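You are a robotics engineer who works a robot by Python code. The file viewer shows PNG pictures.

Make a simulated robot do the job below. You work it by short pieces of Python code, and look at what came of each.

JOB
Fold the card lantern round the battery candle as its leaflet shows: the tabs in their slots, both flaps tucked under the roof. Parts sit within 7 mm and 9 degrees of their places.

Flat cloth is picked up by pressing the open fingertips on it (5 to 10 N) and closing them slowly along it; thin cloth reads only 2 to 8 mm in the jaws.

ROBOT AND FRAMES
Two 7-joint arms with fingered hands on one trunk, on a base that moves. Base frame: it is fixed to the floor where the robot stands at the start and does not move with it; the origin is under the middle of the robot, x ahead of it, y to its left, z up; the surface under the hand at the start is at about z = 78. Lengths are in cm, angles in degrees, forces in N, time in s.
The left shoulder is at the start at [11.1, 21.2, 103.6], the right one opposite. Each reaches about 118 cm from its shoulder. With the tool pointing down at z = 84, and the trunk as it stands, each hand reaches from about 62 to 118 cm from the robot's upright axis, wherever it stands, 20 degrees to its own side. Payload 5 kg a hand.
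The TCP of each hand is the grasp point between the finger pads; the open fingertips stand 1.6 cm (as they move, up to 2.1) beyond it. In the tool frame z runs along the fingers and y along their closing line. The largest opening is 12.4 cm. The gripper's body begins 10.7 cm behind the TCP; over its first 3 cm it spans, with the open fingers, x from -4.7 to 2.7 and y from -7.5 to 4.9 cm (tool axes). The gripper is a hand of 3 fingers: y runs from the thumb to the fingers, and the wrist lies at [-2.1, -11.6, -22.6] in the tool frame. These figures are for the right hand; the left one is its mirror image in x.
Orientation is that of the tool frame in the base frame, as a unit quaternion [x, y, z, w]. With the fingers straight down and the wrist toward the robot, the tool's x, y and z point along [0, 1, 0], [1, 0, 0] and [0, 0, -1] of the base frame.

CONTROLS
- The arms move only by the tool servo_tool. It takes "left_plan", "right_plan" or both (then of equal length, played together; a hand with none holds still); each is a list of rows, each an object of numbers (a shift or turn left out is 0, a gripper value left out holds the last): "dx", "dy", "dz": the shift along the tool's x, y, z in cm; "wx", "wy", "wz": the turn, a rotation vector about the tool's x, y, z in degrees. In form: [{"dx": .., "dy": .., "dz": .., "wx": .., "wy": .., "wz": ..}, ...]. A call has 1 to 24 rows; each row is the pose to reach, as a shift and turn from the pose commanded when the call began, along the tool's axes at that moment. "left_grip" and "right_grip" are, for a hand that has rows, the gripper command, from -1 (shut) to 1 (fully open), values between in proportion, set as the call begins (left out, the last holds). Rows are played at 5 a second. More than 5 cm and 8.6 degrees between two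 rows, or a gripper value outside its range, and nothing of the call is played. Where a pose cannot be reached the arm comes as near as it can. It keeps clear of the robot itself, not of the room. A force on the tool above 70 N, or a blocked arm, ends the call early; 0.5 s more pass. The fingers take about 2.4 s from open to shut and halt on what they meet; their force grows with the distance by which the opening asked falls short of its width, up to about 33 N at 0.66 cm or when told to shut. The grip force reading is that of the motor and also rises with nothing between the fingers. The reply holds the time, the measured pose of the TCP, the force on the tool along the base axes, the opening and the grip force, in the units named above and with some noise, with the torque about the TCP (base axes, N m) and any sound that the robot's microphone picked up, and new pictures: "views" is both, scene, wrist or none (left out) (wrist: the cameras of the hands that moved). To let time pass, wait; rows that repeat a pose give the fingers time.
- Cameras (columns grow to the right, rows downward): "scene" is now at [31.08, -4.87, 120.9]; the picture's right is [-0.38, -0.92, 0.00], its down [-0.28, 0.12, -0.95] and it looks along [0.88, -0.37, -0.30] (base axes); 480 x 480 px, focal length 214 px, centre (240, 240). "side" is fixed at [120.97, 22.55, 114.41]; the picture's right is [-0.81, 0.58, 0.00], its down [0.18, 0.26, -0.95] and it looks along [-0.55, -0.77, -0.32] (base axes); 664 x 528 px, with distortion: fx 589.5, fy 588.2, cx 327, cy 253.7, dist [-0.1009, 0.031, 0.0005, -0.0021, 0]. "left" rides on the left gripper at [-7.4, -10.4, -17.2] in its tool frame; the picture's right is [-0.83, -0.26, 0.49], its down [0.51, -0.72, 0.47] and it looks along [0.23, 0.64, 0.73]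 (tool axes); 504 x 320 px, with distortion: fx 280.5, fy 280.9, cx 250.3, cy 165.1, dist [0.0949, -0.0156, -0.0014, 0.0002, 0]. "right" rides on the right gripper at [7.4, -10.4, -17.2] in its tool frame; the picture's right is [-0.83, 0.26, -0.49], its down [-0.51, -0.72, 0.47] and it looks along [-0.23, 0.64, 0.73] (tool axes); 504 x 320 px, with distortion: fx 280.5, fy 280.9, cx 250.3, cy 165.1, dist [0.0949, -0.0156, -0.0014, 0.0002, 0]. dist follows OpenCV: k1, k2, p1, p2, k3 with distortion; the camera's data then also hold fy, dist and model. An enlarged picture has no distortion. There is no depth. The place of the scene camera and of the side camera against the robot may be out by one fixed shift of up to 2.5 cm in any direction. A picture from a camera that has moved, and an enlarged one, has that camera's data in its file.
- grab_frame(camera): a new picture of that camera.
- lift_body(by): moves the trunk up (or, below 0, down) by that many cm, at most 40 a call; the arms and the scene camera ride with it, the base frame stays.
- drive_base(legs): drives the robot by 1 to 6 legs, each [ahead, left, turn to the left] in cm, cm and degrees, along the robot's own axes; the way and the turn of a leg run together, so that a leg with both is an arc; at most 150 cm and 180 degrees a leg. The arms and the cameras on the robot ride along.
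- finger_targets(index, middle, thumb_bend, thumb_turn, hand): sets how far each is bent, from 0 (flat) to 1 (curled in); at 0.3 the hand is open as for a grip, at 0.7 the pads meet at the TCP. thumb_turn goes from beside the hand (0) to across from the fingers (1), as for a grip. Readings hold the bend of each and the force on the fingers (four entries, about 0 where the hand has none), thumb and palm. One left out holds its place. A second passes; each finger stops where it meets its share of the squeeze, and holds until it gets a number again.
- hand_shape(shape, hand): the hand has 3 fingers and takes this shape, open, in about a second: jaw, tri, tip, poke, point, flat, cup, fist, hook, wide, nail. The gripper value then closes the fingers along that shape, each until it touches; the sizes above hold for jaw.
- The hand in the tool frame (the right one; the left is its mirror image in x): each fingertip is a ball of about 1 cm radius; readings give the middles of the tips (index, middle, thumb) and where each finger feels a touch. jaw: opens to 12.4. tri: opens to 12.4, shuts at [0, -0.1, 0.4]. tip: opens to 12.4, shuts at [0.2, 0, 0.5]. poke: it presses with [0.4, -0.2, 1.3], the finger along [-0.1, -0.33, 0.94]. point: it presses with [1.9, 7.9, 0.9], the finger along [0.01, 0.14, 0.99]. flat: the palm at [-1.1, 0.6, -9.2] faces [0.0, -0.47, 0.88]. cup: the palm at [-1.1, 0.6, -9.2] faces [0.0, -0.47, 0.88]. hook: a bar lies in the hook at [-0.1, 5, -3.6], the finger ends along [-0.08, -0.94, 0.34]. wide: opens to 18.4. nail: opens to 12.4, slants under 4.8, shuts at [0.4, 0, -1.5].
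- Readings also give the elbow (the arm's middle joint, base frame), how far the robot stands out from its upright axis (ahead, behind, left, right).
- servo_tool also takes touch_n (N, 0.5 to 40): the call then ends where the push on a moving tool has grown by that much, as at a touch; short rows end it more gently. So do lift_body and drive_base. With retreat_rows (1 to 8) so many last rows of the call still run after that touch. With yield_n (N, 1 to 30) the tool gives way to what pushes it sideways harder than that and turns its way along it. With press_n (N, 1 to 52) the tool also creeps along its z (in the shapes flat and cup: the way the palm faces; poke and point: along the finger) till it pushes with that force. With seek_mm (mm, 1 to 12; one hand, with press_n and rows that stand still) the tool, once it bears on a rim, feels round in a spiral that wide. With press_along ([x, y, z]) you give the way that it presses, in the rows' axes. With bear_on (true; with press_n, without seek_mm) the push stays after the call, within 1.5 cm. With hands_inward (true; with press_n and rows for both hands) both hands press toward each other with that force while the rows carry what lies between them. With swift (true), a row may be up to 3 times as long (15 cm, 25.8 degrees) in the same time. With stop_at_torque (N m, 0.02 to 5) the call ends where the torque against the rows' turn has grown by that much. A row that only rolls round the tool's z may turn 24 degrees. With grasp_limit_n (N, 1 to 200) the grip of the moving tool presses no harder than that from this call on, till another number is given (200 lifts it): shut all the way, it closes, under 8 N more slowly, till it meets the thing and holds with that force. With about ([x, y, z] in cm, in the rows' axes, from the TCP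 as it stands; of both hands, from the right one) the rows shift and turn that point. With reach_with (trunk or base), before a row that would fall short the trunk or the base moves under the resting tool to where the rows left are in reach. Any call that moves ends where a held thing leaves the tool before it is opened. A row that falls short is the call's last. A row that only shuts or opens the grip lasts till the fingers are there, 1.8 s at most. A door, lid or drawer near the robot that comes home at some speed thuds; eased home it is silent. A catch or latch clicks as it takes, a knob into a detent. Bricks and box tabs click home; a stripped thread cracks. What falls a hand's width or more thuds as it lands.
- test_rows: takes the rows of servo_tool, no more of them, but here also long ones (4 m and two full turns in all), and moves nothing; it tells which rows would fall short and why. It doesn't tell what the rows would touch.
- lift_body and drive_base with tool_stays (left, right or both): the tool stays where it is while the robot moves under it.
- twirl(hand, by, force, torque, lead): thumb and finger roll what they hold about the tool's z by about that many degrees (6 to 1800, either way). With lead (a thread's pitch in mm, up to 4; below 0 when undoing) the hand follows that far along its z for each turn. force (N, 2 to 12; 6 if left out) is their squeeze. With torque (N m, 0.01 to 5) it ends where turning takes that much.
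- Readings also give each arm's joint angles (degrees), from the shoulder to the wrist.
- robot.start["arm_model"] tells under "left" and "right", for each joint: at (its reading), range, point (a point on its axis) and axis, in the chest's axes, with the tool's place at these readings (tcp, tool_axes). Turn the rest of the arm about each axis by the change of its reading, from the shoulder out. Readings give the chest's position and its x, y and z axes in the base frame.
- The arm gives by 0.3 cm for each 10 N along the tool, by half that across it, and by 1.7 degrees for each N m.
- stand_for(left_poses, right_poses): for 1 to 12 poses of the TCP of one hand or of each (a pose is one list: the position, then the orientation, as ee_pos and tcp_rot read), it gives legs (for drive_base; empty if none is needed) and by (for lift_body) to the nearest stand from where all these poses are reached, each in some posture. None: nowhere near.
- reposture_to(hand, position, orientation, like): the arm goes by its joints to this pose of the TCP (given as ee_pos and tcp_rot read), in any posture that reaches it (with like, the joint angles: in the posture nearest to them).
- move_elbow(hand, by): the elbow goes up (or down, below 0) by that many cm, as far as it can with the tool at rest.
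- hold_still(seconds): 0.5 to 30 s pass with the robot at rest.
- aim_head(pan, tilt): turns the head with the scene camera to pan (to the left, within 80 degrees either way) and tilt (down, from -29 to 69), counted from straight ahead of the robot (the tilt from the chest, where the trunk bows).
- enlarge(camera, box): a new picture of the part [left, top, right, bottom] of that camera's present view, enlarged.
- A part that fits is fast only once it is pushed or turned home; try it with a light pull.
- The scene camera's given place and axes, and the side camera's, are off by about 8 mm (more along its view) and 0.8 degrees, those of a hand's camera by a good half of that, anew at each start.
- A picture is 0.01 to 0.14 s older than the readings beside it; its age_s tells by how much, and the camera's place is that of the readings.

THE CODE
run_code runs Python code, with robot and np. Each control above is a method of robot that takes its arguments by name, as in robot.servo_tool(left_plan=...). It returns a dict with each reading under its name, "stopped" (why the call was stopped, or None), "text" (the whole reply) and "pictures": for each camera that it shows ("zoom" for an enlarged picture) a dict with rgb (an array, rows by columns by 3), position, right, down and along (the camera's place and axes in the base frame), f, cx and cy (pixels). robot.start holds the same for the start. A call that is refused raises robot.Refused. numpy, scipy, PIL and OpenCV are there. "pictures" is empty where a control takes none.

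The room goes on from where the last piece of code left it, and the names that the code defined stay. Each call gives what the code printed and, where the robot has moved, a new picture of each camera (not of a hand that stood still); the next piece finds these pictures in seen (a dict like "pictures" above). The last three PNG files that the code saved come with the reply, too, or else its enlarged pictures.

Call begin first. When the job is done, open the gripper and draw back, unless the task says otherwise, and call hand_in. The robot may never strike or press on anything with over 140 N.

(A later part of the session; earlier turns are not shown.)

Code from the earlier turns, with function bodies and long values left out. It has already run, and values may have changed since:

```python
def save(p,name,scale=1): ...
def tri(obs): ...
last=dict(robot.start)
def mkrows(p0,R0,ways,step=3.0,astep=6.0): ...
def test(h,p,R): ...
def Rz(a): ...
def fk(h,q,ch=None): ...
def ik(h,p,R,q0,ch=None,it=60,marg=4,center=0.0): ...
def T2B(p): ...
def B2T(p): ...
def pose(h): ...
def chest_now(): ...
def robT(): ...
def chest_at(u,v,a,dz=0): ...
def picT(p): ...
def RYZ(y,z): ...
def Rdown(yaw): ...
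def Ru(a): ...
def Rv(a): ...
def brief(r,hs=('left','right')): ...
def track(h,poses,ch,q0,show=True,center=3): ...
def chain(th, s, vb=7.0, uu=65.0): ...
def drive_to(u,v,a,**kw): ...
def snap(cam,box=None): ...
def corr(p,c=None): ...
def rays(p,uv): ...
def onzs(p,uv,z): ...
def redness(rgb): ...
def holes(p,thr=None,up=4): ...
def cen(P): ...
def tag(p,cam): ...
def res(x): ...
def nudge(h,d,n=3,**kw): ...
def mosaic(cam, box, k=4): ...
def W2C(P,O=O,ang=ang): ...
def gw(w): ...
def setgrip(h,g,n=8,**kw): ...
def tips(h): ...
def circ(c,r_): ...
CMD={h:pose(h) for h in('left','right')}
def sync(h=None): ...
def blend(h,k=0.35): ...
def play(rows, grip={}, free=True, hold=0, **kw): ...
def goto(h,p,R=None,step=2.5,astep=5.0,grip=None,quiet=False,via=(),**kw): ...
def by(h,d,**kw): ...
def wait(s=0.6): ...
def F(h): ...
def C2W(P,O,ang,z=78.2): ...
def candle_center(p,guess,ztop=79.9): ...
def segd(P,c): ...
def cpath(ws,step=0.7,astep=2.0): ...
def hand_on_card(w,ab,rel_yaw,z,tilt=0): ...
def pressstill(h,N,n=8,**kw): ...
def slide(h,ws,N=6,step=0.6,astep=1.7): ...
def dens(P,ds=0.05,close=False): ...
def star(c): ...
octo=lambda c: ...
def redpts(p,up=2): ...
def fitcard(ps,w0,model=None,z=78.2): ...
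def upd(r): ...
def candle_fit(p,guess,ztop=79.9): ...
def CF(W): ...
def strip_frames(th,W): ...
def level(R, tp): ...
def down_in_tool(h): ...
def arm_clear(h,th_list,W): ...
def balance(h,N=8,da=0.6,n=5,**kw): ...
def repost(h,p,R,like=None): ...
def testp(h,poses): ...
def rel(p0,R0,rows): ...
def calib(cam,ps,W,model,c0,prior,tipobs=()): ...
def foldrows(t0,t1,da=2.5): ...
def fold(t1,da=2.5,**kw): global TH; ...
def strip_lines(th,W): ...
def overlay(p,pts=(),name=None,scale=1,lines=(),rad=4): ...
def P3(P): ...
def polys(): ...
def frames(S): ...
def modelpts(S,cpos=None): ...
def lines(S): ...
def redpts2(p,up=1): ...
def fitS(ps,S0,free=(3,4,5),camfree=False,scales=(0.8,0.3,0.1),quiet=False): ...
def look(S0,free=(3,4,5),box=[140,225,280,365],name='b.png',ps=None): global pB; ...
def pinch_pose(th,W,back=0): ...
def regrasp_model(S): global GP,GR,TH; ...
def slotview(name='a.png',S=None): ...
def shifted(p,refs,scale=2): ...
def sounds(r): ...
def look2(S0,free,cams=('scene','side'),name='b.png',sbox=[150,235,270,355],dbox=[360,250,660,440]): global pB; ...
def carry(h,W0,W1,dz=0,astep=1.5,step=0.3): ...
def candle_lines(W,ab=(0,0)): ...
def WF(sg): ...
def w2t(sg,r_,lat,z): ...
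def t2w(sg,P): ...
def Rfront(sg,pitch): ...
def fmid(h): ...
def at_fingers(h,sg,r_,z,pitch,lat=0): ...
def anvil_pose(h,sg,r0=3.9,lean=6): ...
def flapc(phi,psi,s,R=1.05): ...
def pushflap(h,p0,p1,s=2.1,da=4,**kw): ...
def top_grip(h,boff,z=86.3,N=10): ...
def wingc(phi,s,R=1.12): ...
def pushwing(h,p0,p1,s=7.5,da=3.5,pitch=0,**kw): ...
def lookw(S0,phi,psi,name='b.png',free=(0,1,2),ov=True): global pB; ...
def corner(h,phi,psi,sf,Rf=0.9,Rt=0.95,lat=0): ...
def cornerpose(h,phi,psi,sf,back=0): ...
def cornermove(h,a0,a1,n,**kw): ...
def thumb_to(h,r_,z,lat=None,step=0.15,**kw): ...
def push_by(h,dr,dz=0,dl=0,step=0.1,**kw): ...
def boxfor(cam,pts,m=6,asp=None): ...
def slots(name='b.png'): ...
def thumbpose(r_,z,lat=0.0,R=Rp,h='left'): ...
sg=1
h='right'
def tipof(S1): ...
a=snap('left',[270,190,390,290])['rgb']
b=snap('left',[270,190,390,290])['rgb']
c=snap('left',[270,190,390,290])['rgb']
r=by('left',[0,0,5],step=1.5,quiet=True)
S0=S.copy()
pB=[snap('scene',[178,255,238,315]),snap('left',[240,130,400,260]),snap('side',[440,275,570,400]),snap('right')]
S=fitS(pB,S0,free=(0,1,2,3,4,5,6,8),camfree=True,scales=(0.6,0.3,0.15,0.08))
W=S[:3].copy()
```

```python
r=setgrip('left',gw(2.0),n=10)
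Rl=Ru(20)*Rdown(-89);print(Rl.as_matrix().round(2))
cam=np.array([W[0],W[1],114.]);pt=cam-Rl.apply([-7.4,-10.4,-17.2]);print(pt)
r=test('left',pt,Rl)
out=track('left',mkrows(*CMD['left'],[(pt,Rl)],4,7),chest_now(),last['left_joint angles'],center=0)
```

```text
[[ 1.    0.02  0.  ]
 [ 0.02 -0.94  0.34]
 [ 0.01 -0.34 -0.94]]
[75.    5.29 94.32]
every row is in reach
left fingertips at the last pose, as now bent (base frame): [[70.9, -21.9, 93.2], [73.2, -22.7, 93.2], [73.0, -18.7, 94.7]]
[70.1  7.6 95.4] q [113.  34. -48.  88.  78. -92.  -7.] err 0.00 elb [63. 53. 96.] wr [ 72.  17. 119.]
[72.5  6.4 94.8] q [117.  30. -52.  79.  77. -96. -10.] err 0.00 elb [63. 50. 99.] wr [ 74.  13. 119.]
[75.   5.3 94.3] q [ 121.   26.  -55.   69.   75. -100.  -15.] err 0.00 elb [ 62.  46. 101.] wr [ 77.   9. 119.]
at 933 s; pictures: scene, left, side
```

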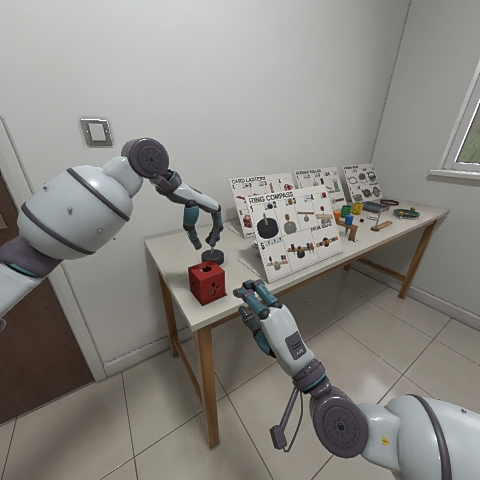

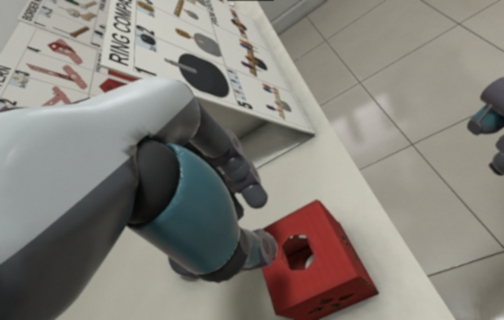

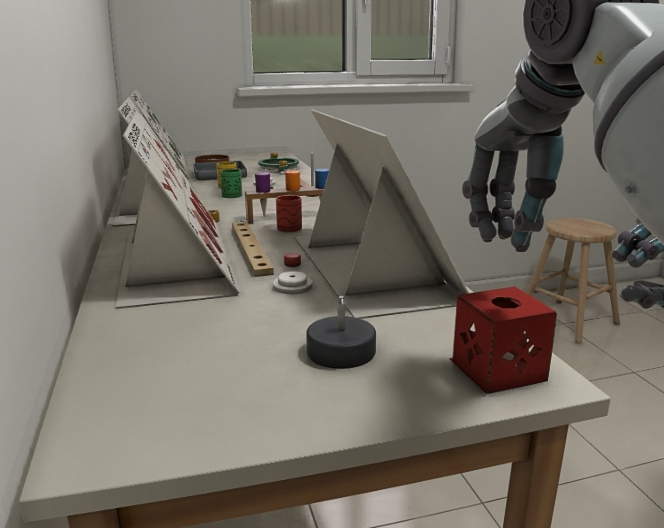

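```python
r=goto('left',pt,Rl,step=1.0,astep=2.5,hold=2,touch_n=5)
bx=boxfor('left',[[W[0]+a,W[1]+b,87] for a in(-5,5) for b in(-5,5)],m=2);print(bx)
pz=snap('left',bx)
S2=fitS([pz],S,free=(0,1,2),camfree=False,scales=(0.6,0.3,0.15,0.08))
im=np.array(overlay(pz,[],None,2,candle_lines(S2[:3])));raw=np.array(overlay(pz,[],None,2,[]))
save(raw,'a.png');save(im,'b.png');print(corr(pz)['position'])
```

```text
left T [75.02  5.25 94.35] y [ 0.02 -0.94 -0.34] z [-0.01  0.34 -0.94] F [-0.16  0.15  0.5 ] w 1.82 ff [0.0, 0.0, 0.0, 0.1, 0.0, 0.0] 
   q [121.1, 26.0, -55.1, 68.7, 75.2, -99.9, -14.5] elb [ 61.92  45.82 100.7 ]
[np.float64(292.69190100586957), np.float64(147.7449805785449), np.float64(476.0472383337948), np.float64(308.2168050336152)]
S [67.3  9.  91.4 90.4 89.6 91.9 91.4 88.  90.9 88. ] inl 0.82 []
[ 67.44   9.31 114.8 ]
at 937 s; pictures: scene, left, side, a.png, b.png
```

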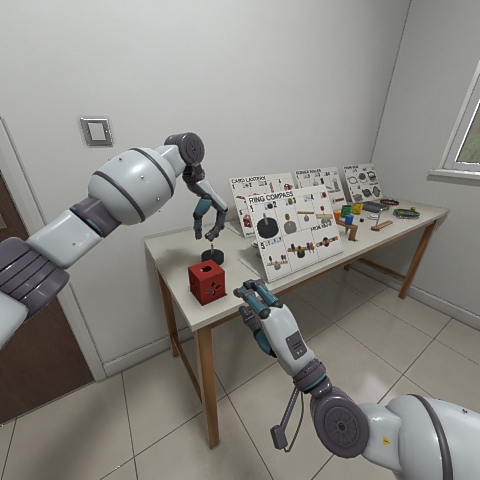

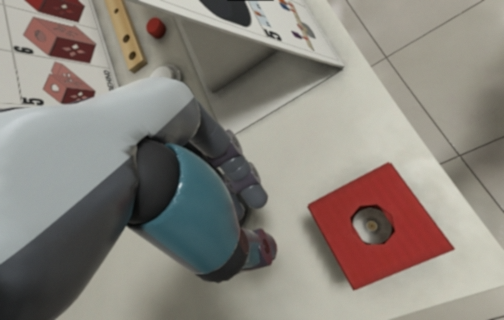

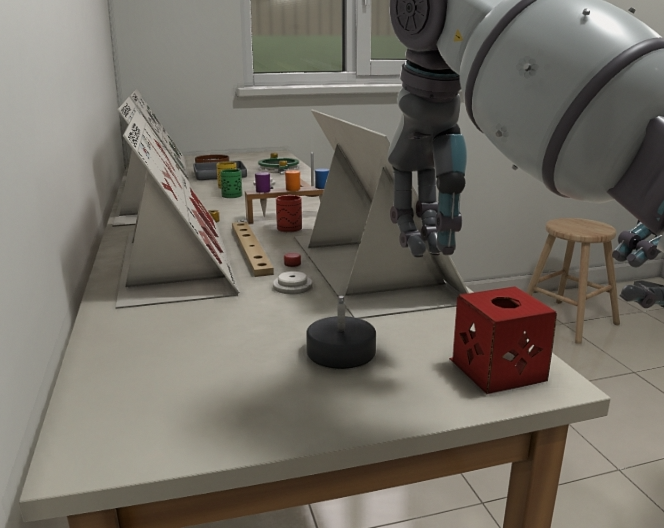

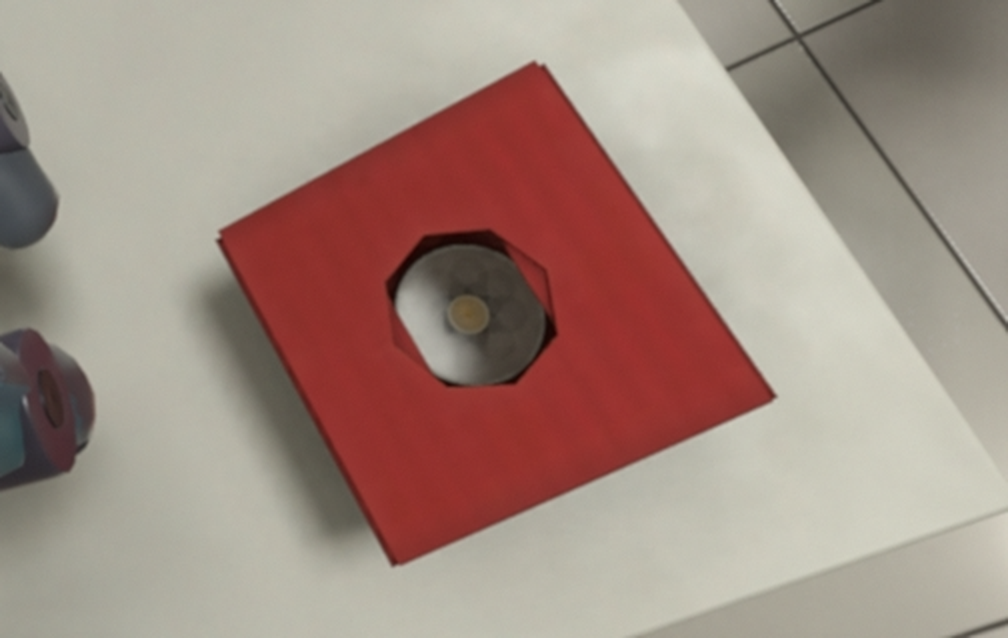

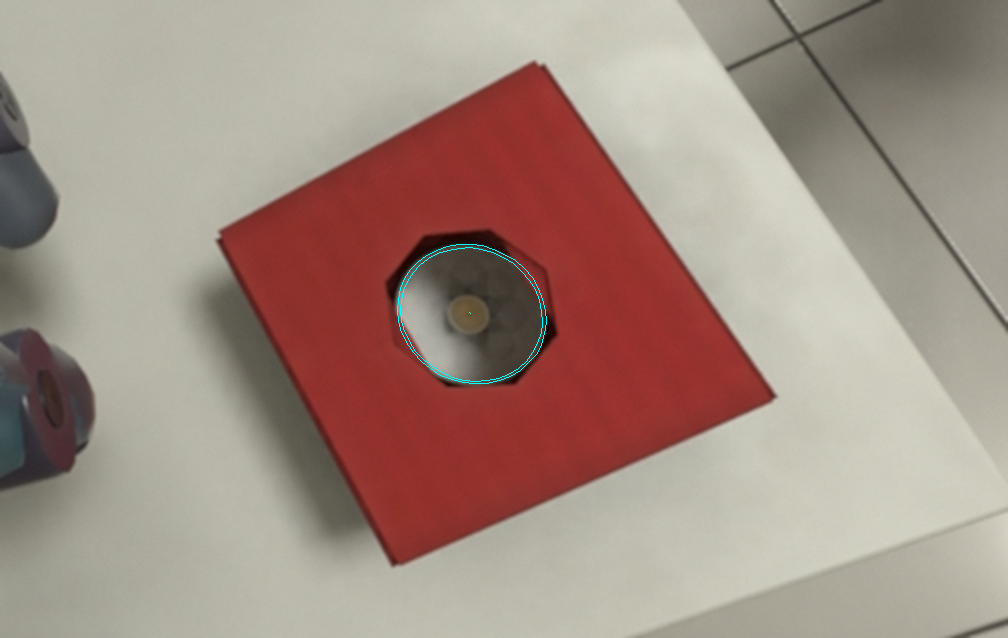

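```python
pf=C2W([(-3.4,0)],W[:2],W[2],0)[0];pf[2]=87.15+1.0
ptc=pf-Rl.apply(fmid('left'));print(pf,ptc)
r=goto('left',ptc+[0,0,4],Rl,step=1.2,quiet=True,touch_n=4)
r=goto('left',ptc+[0,0,0.9],Rl,step=0.5,quiet=True,touch_n=2);print(r['stopped'])
r=goto('left',ptc+[0,0,-0.5],Rl,step=0.08,quiet=True,touch_n=1.5);print(r['stopped'],tips('left'),last['left_finger forces'],sounds(r))
a=snap('scene',[178,255,238,315])['rgb']
r=pressstill('left',6,n=10,press_along=down_in_tool('left'));print(sounds(r),tips('left'))
b=snap('scene',[178,255,238,315])['rgb']
r=by('left',[0,0,0.8],step=0.1,quiet=True);print(sounds(r))
r=by('left',[0,0,6],step=1.2,quiet=True)
save(np.hstack([a,b,snap('scene',[178,255,238,315])['rgb']]),'a.png')
```

```text
[67.5   5.66 88.15] [67.15  7.27 89.26]
None
stopped in row 11 (left hand): the force on the tool changed by as much as was asked; the commanded pose now lies on the row's line, as far along as the tool got [[66.34  5.56 88.46]
 [68.77  5.69 88.45]
 [67.24  9.35 89.84]] [0.0, 0.1, 0.0, 0.0, 0.1, 0.1] []
[67.11  7.28 89.32] [-0.26 -1.08  5.03] [-0.05, 0.13, 0.0] [6.2, 0.0, 0.0, 0.1, 0.0, 0.0] ['left_touch: [[-1.38, 1.92, 1.63], -, -]']
[] [[66.38  5.59 88.19]
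 [68.66  5.73 88.22]
 [67.13  9.39 89.6 ]]
[]
at 951 s; pictures: scene, left, side, a.png
```

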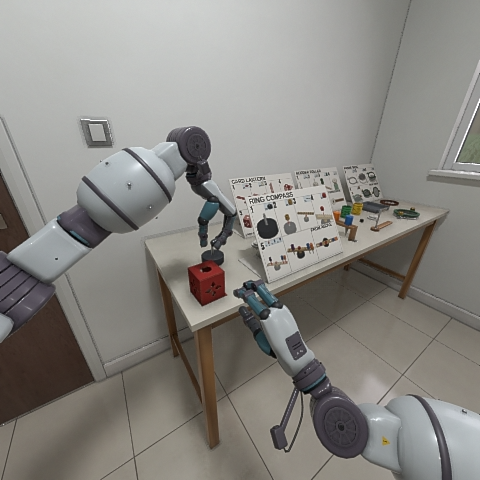

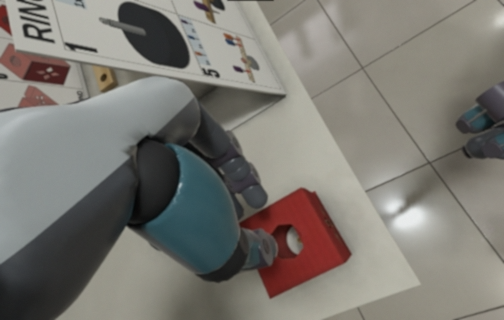

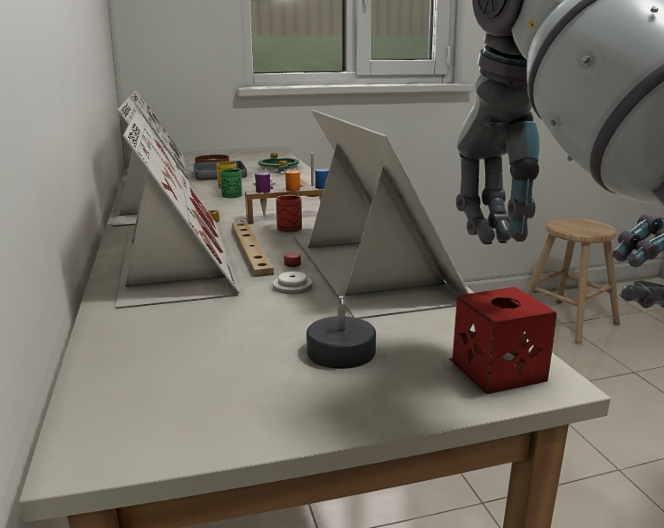

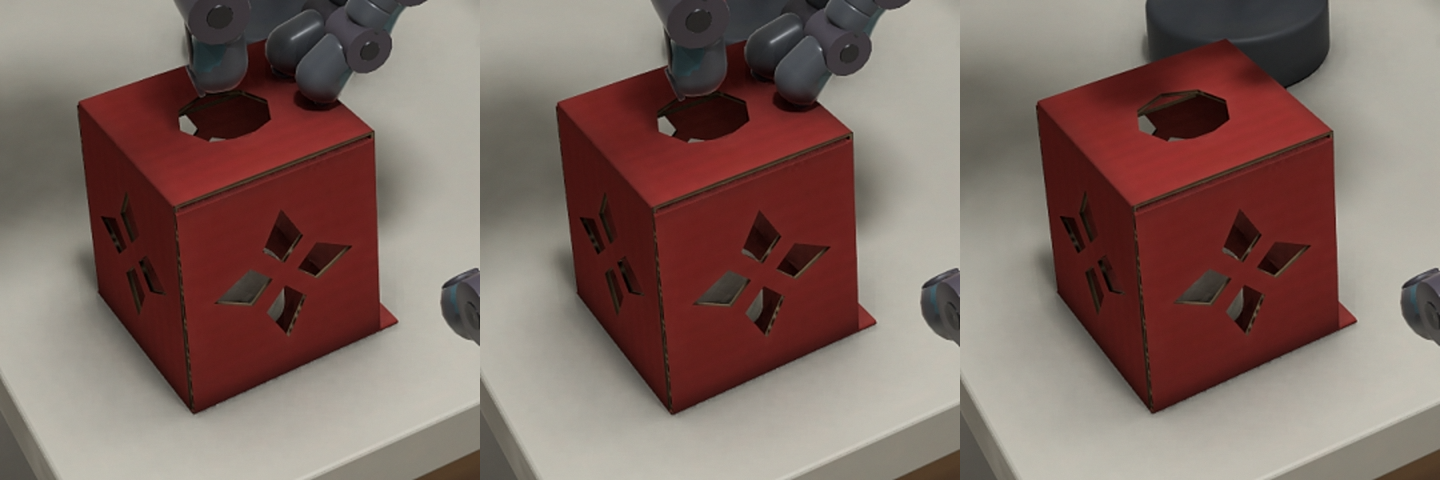

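```python
r=goto('left',pt,Rl,step=1.2,hold=2,quiet=True)
pz=snap('left',bx);S2=fitS([pz],S,free=(0,1,2),camfree=False,scales=(0.6,0.3,0.15,0.08))
overlay(pz,[],'a.png',1.5,candle_lines(S2[:3]))
r=goto('left',[64,24,104],Rdown(-89),via=[(pt+[-3,5,6],Rl)],step=2,astep=4,grip=1,quiet=True)
Rr=Rz(25)*Rfront(sg,33);cam=np.array([33,-8,91.]);pr_=cam-Rr.apply([7.4,-10.4,-17.2]);print(pr_)
r=test('right',pr_,Rr);out=track('right',mkrows(*CMD['right'],[(pr_,Rr)],5,10),chest_now(),last['right_joint angles'],center=0)
```

```text
S [67.5  9.2 91.3 90.4 89.6 91.9 91.4 88.  90.9 88. ] inl 0.73 []
[54.29 -5.73 90.35]
every row is in reach
right fingertips at the last pose, as now bent (base frame): [[51.0, -22.8, 92.8], [51.3, -25.2, 92.8], [48.3, -24.0, 88.7]]
[49.9  5.3 88.4] q [ 87.  55. -73. 127. -76. -33. 132.] err 0.00 elb [-14. -20.  86.] wr [26. -0. 83.]
[51.4  1.6 89.1] q [ 91.  58. -71. 121. -84. -20. 149.] err 0.00 elb [-14. -21.  88.] wr [27. -6. 86.]
[52.8 -2.1 89.7] q [ 122.   59. -101.  117.  -90.  -23.  168.] err 1.25 elb [-12. -24. 101.] wr [ 29. -11.  90.]
[54.3 -5.7 90.4] q [109.  59. -79. 114. -90.  -3. 168.] err 4.53 elb [-12. -23.  96.] wr [ 31. -13.  94.]
at 956 s; pictures: scene, left, side, a.png
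```

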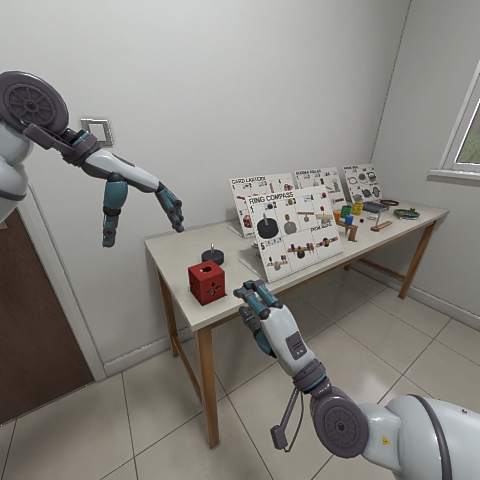

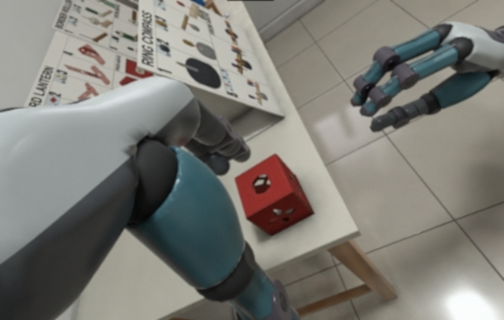

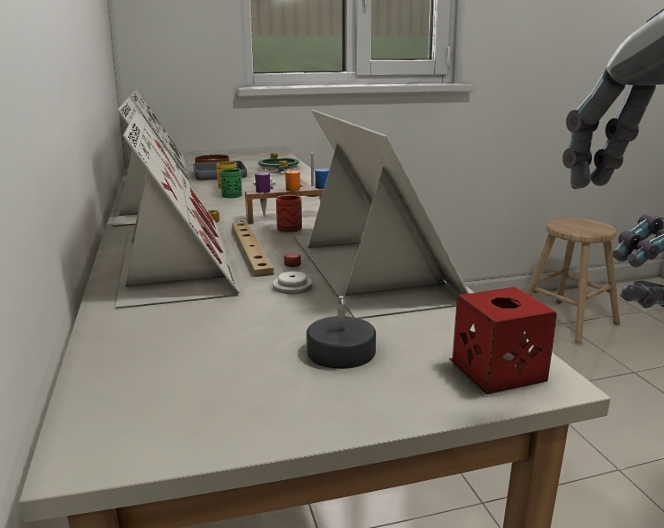

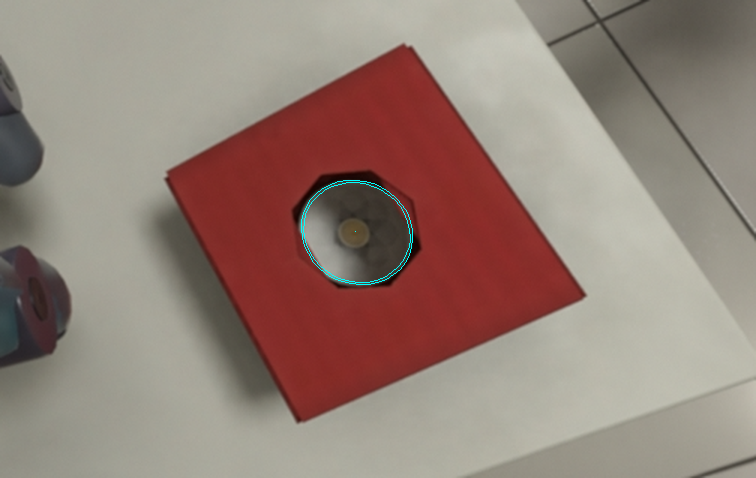

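```python
Rr=Rfront(sg,40);pr_=np.array([48.,-13,89])
out=track('right',mkrows(*CMD['right'],[(np.array([48.,5,90]),Rr),(pr_,Rr)],6,10),chest_now(),last['right_joint angles'],center=0)
r=testp('right',[(np.array([48.,5,90]),Rr),(pr_,Rr)])
if max(o[1] for o in out)<0.5 and 'every row' in r['text']:
    r=goto('right',pr_,Rr,via=[(np.array([48.,5,90]),Rr)],step=1.5,astep=3,hold=2)
    bx2=boxfor('right',[[W[0]+a,4.5,z] for a in(-5,5) for z in(78,81)],m=8);print(bx2)
    pz=snap('right',bx2);overlay(pz,[],'a.png',2,[])
```

```text
[48.3  8.  88.3] q [ 85.  54. -74. 133. -62. -40. 113.] err 0.01 elb [-13. -19.  84.] wr [23.  5. 84.]
[48.2  7.  88.9] q [ 91.  56. -75. 135. -44. -39. 103.] err 0.00 elb [-13. -21.  88.] wr [23.  4. 88.]
[48.1  6.  89.4] q [100.  58. -79. 137. -26. -39.  94.] err 0.00 elb [-13. -22.  92.] wr [23.  3. 92.]
[48.  5. 90.] q [110.  60. -83. 137.  -8. -39.  86.] err 0.00 elb [-13. -23.  96.] wr [23.  2. 96.]
[48.   0.5 89.8] q [109.  63. -83. 133.  -9. -32.  87.] err 0.00 elb [-16. -23.  97.] wr [23. -2. 95.]
[48.  -4.  89.5] q [109.  66. -82. 129.  -9. -25.  89.] err 0.00 elb [-18. -23.  98.] wr [23. -7. 95.]
[48.  -8.5 89.2] q [108.  68. -80. 125. -10. -18.  90.] err 0.00 elb [-19. -23.  98.] wr [ 23. -11.  95.]
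[ 48. -13.  89.] q [107.  69. -78. 120. -12. -12.  92.] err 0.00 elb [-20. -23.  98.] wr [ 23. -16.  95.]
every row is in reach
right fingertips at the last pose, as now bent (base frame): [[43.2, -28.6, 91.1], [42.4, -30.9, 91.1], [39.7, -28.4, 87.4]]
right T [ 48.1  -13.    89.01] y [0.64 0.01 0.76] z [ 0.76  0.02 -0.64] F [ 0.49 -0.46  0.7 ] w 3.58 ff [0.0, 0.0, 0.0, 0.0, 0.1, 0.0] 
   q [106.7, 68.8, -78.0, 119.5, -10.9, -11.9, 91.2] elb [-20.44 -22.43  97.83]
[np.float64(36.852430177644436), np.float64(154.69749397027581), np.float64(102.22526758762871), np.float64(203.5997780217902)]
at 963 s; pictures: scene, right, side, a.png
```

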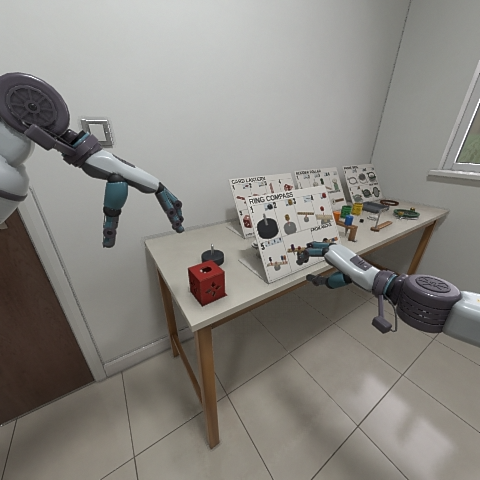

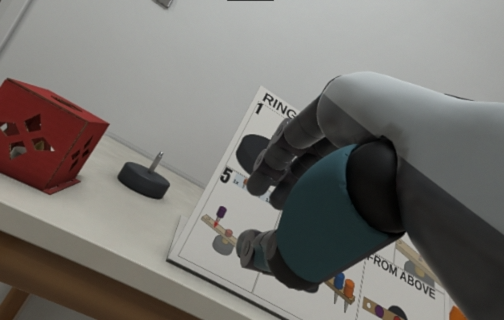

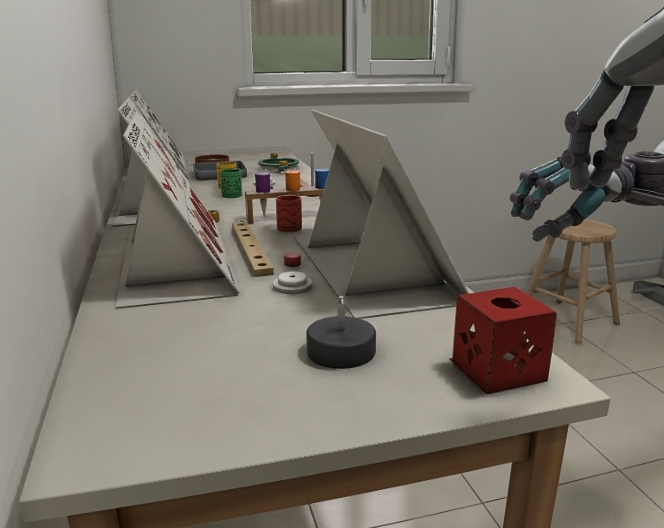

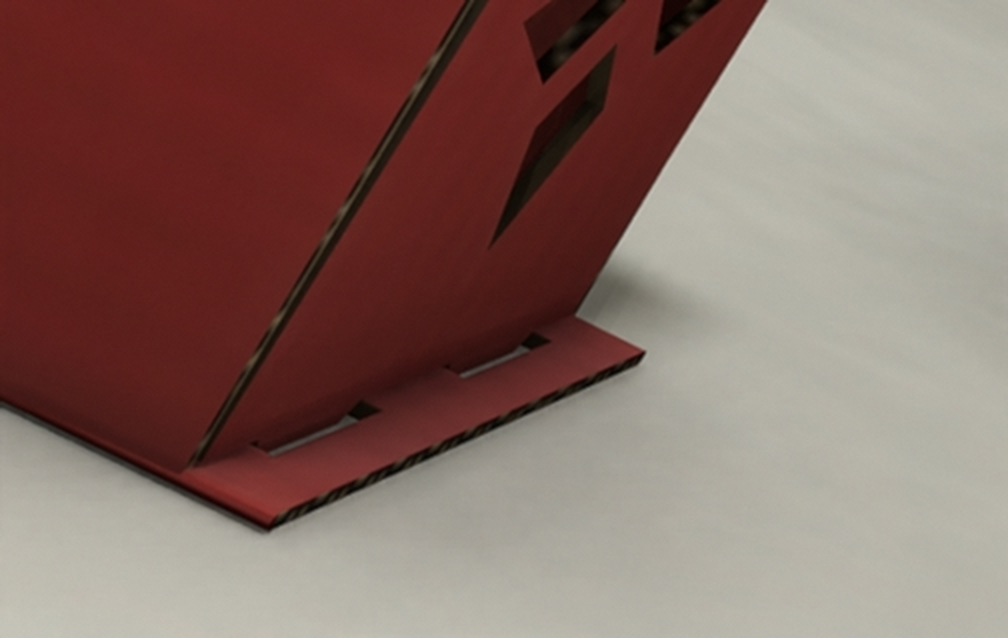

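```python
r=by('right',[-4,0,4],step=1.5,quiet=True)
r=upd(robot.hand_shape(shape='jaw',hand='right'))
a=snap('side',[440,275,570,400])['rgb']
r=upd(robot.hold_still(seconds=30));print(sounds(r))
pB=[snap('scene',[178,255,238,315]),snap('side',[440,275,570,400]),snap('left',[220,140,330,250])]
S=fitS(pB,S,free=(0,1,2,3,4,5,6,8),camfree=True,scales=(0.4,0.15,0.08))
print(np.abs(a.astype(float)-pB[1]['rgb']).mean(),last['left_gripper_width'],last['right_gripper_width'])
save(np.hstack([a,pB[1]['rgb']]),'a.png');save(pB[0]['rgb'],'b.png')
```

```text
[]
S [67.5  9.2 91.6 90.8 89.4 91.6 91.6 88.  91.1 88. ] inl 0.93 [ 0.    0.05  0.18 -0.1  -0.18  0.12]
0.7988758468990466 11.84 11.75
at 995 s; pictures: scene, right, side, a.png, b.png
```

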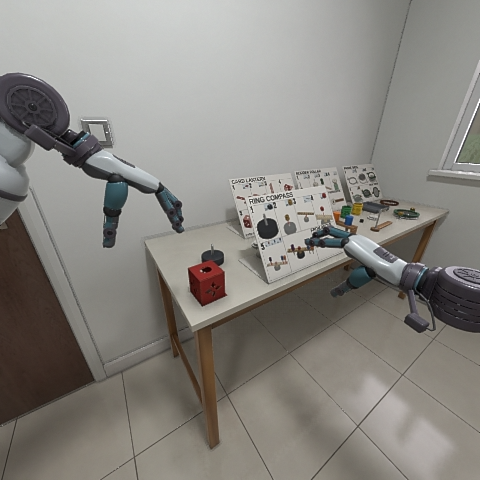

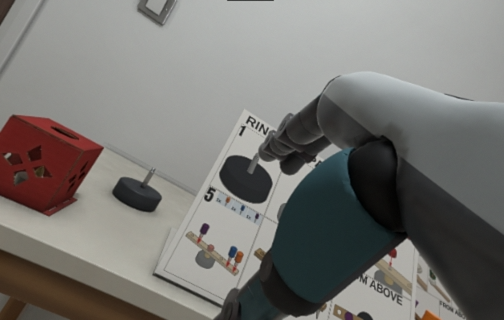

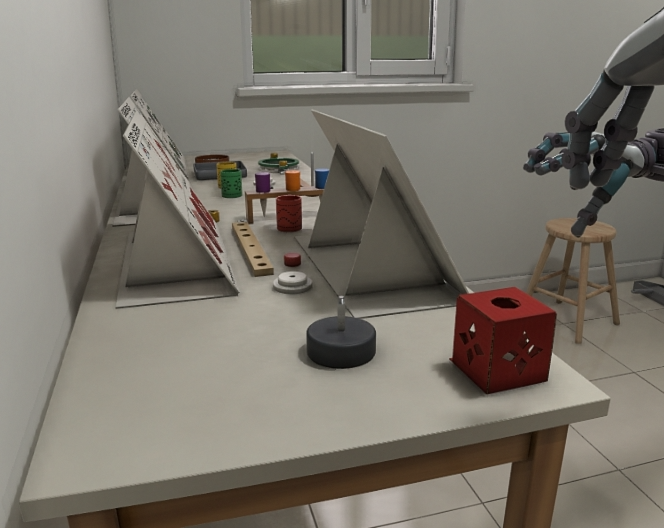

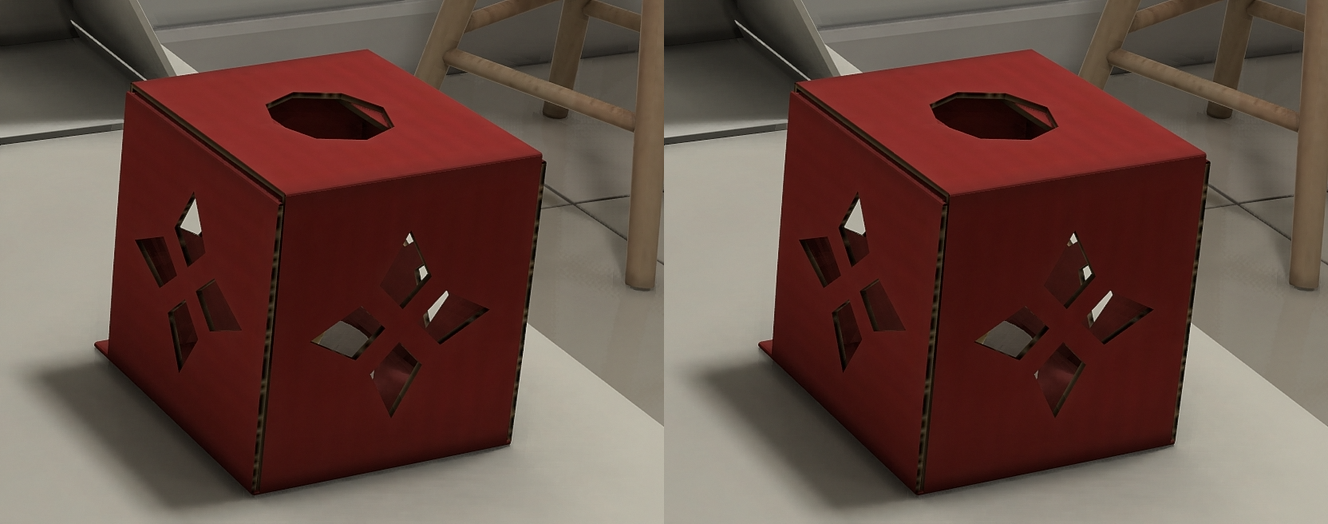

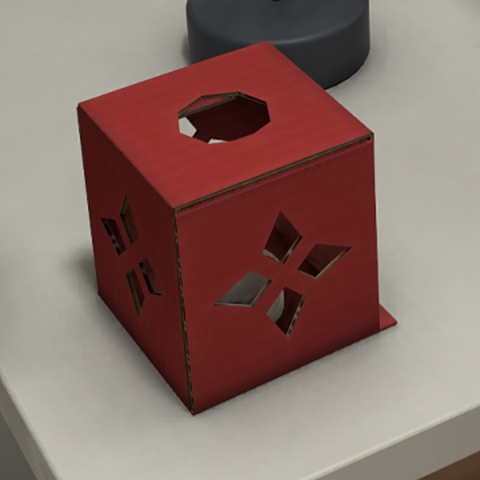

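Request:
hand_in()

```text
Handed in.
```

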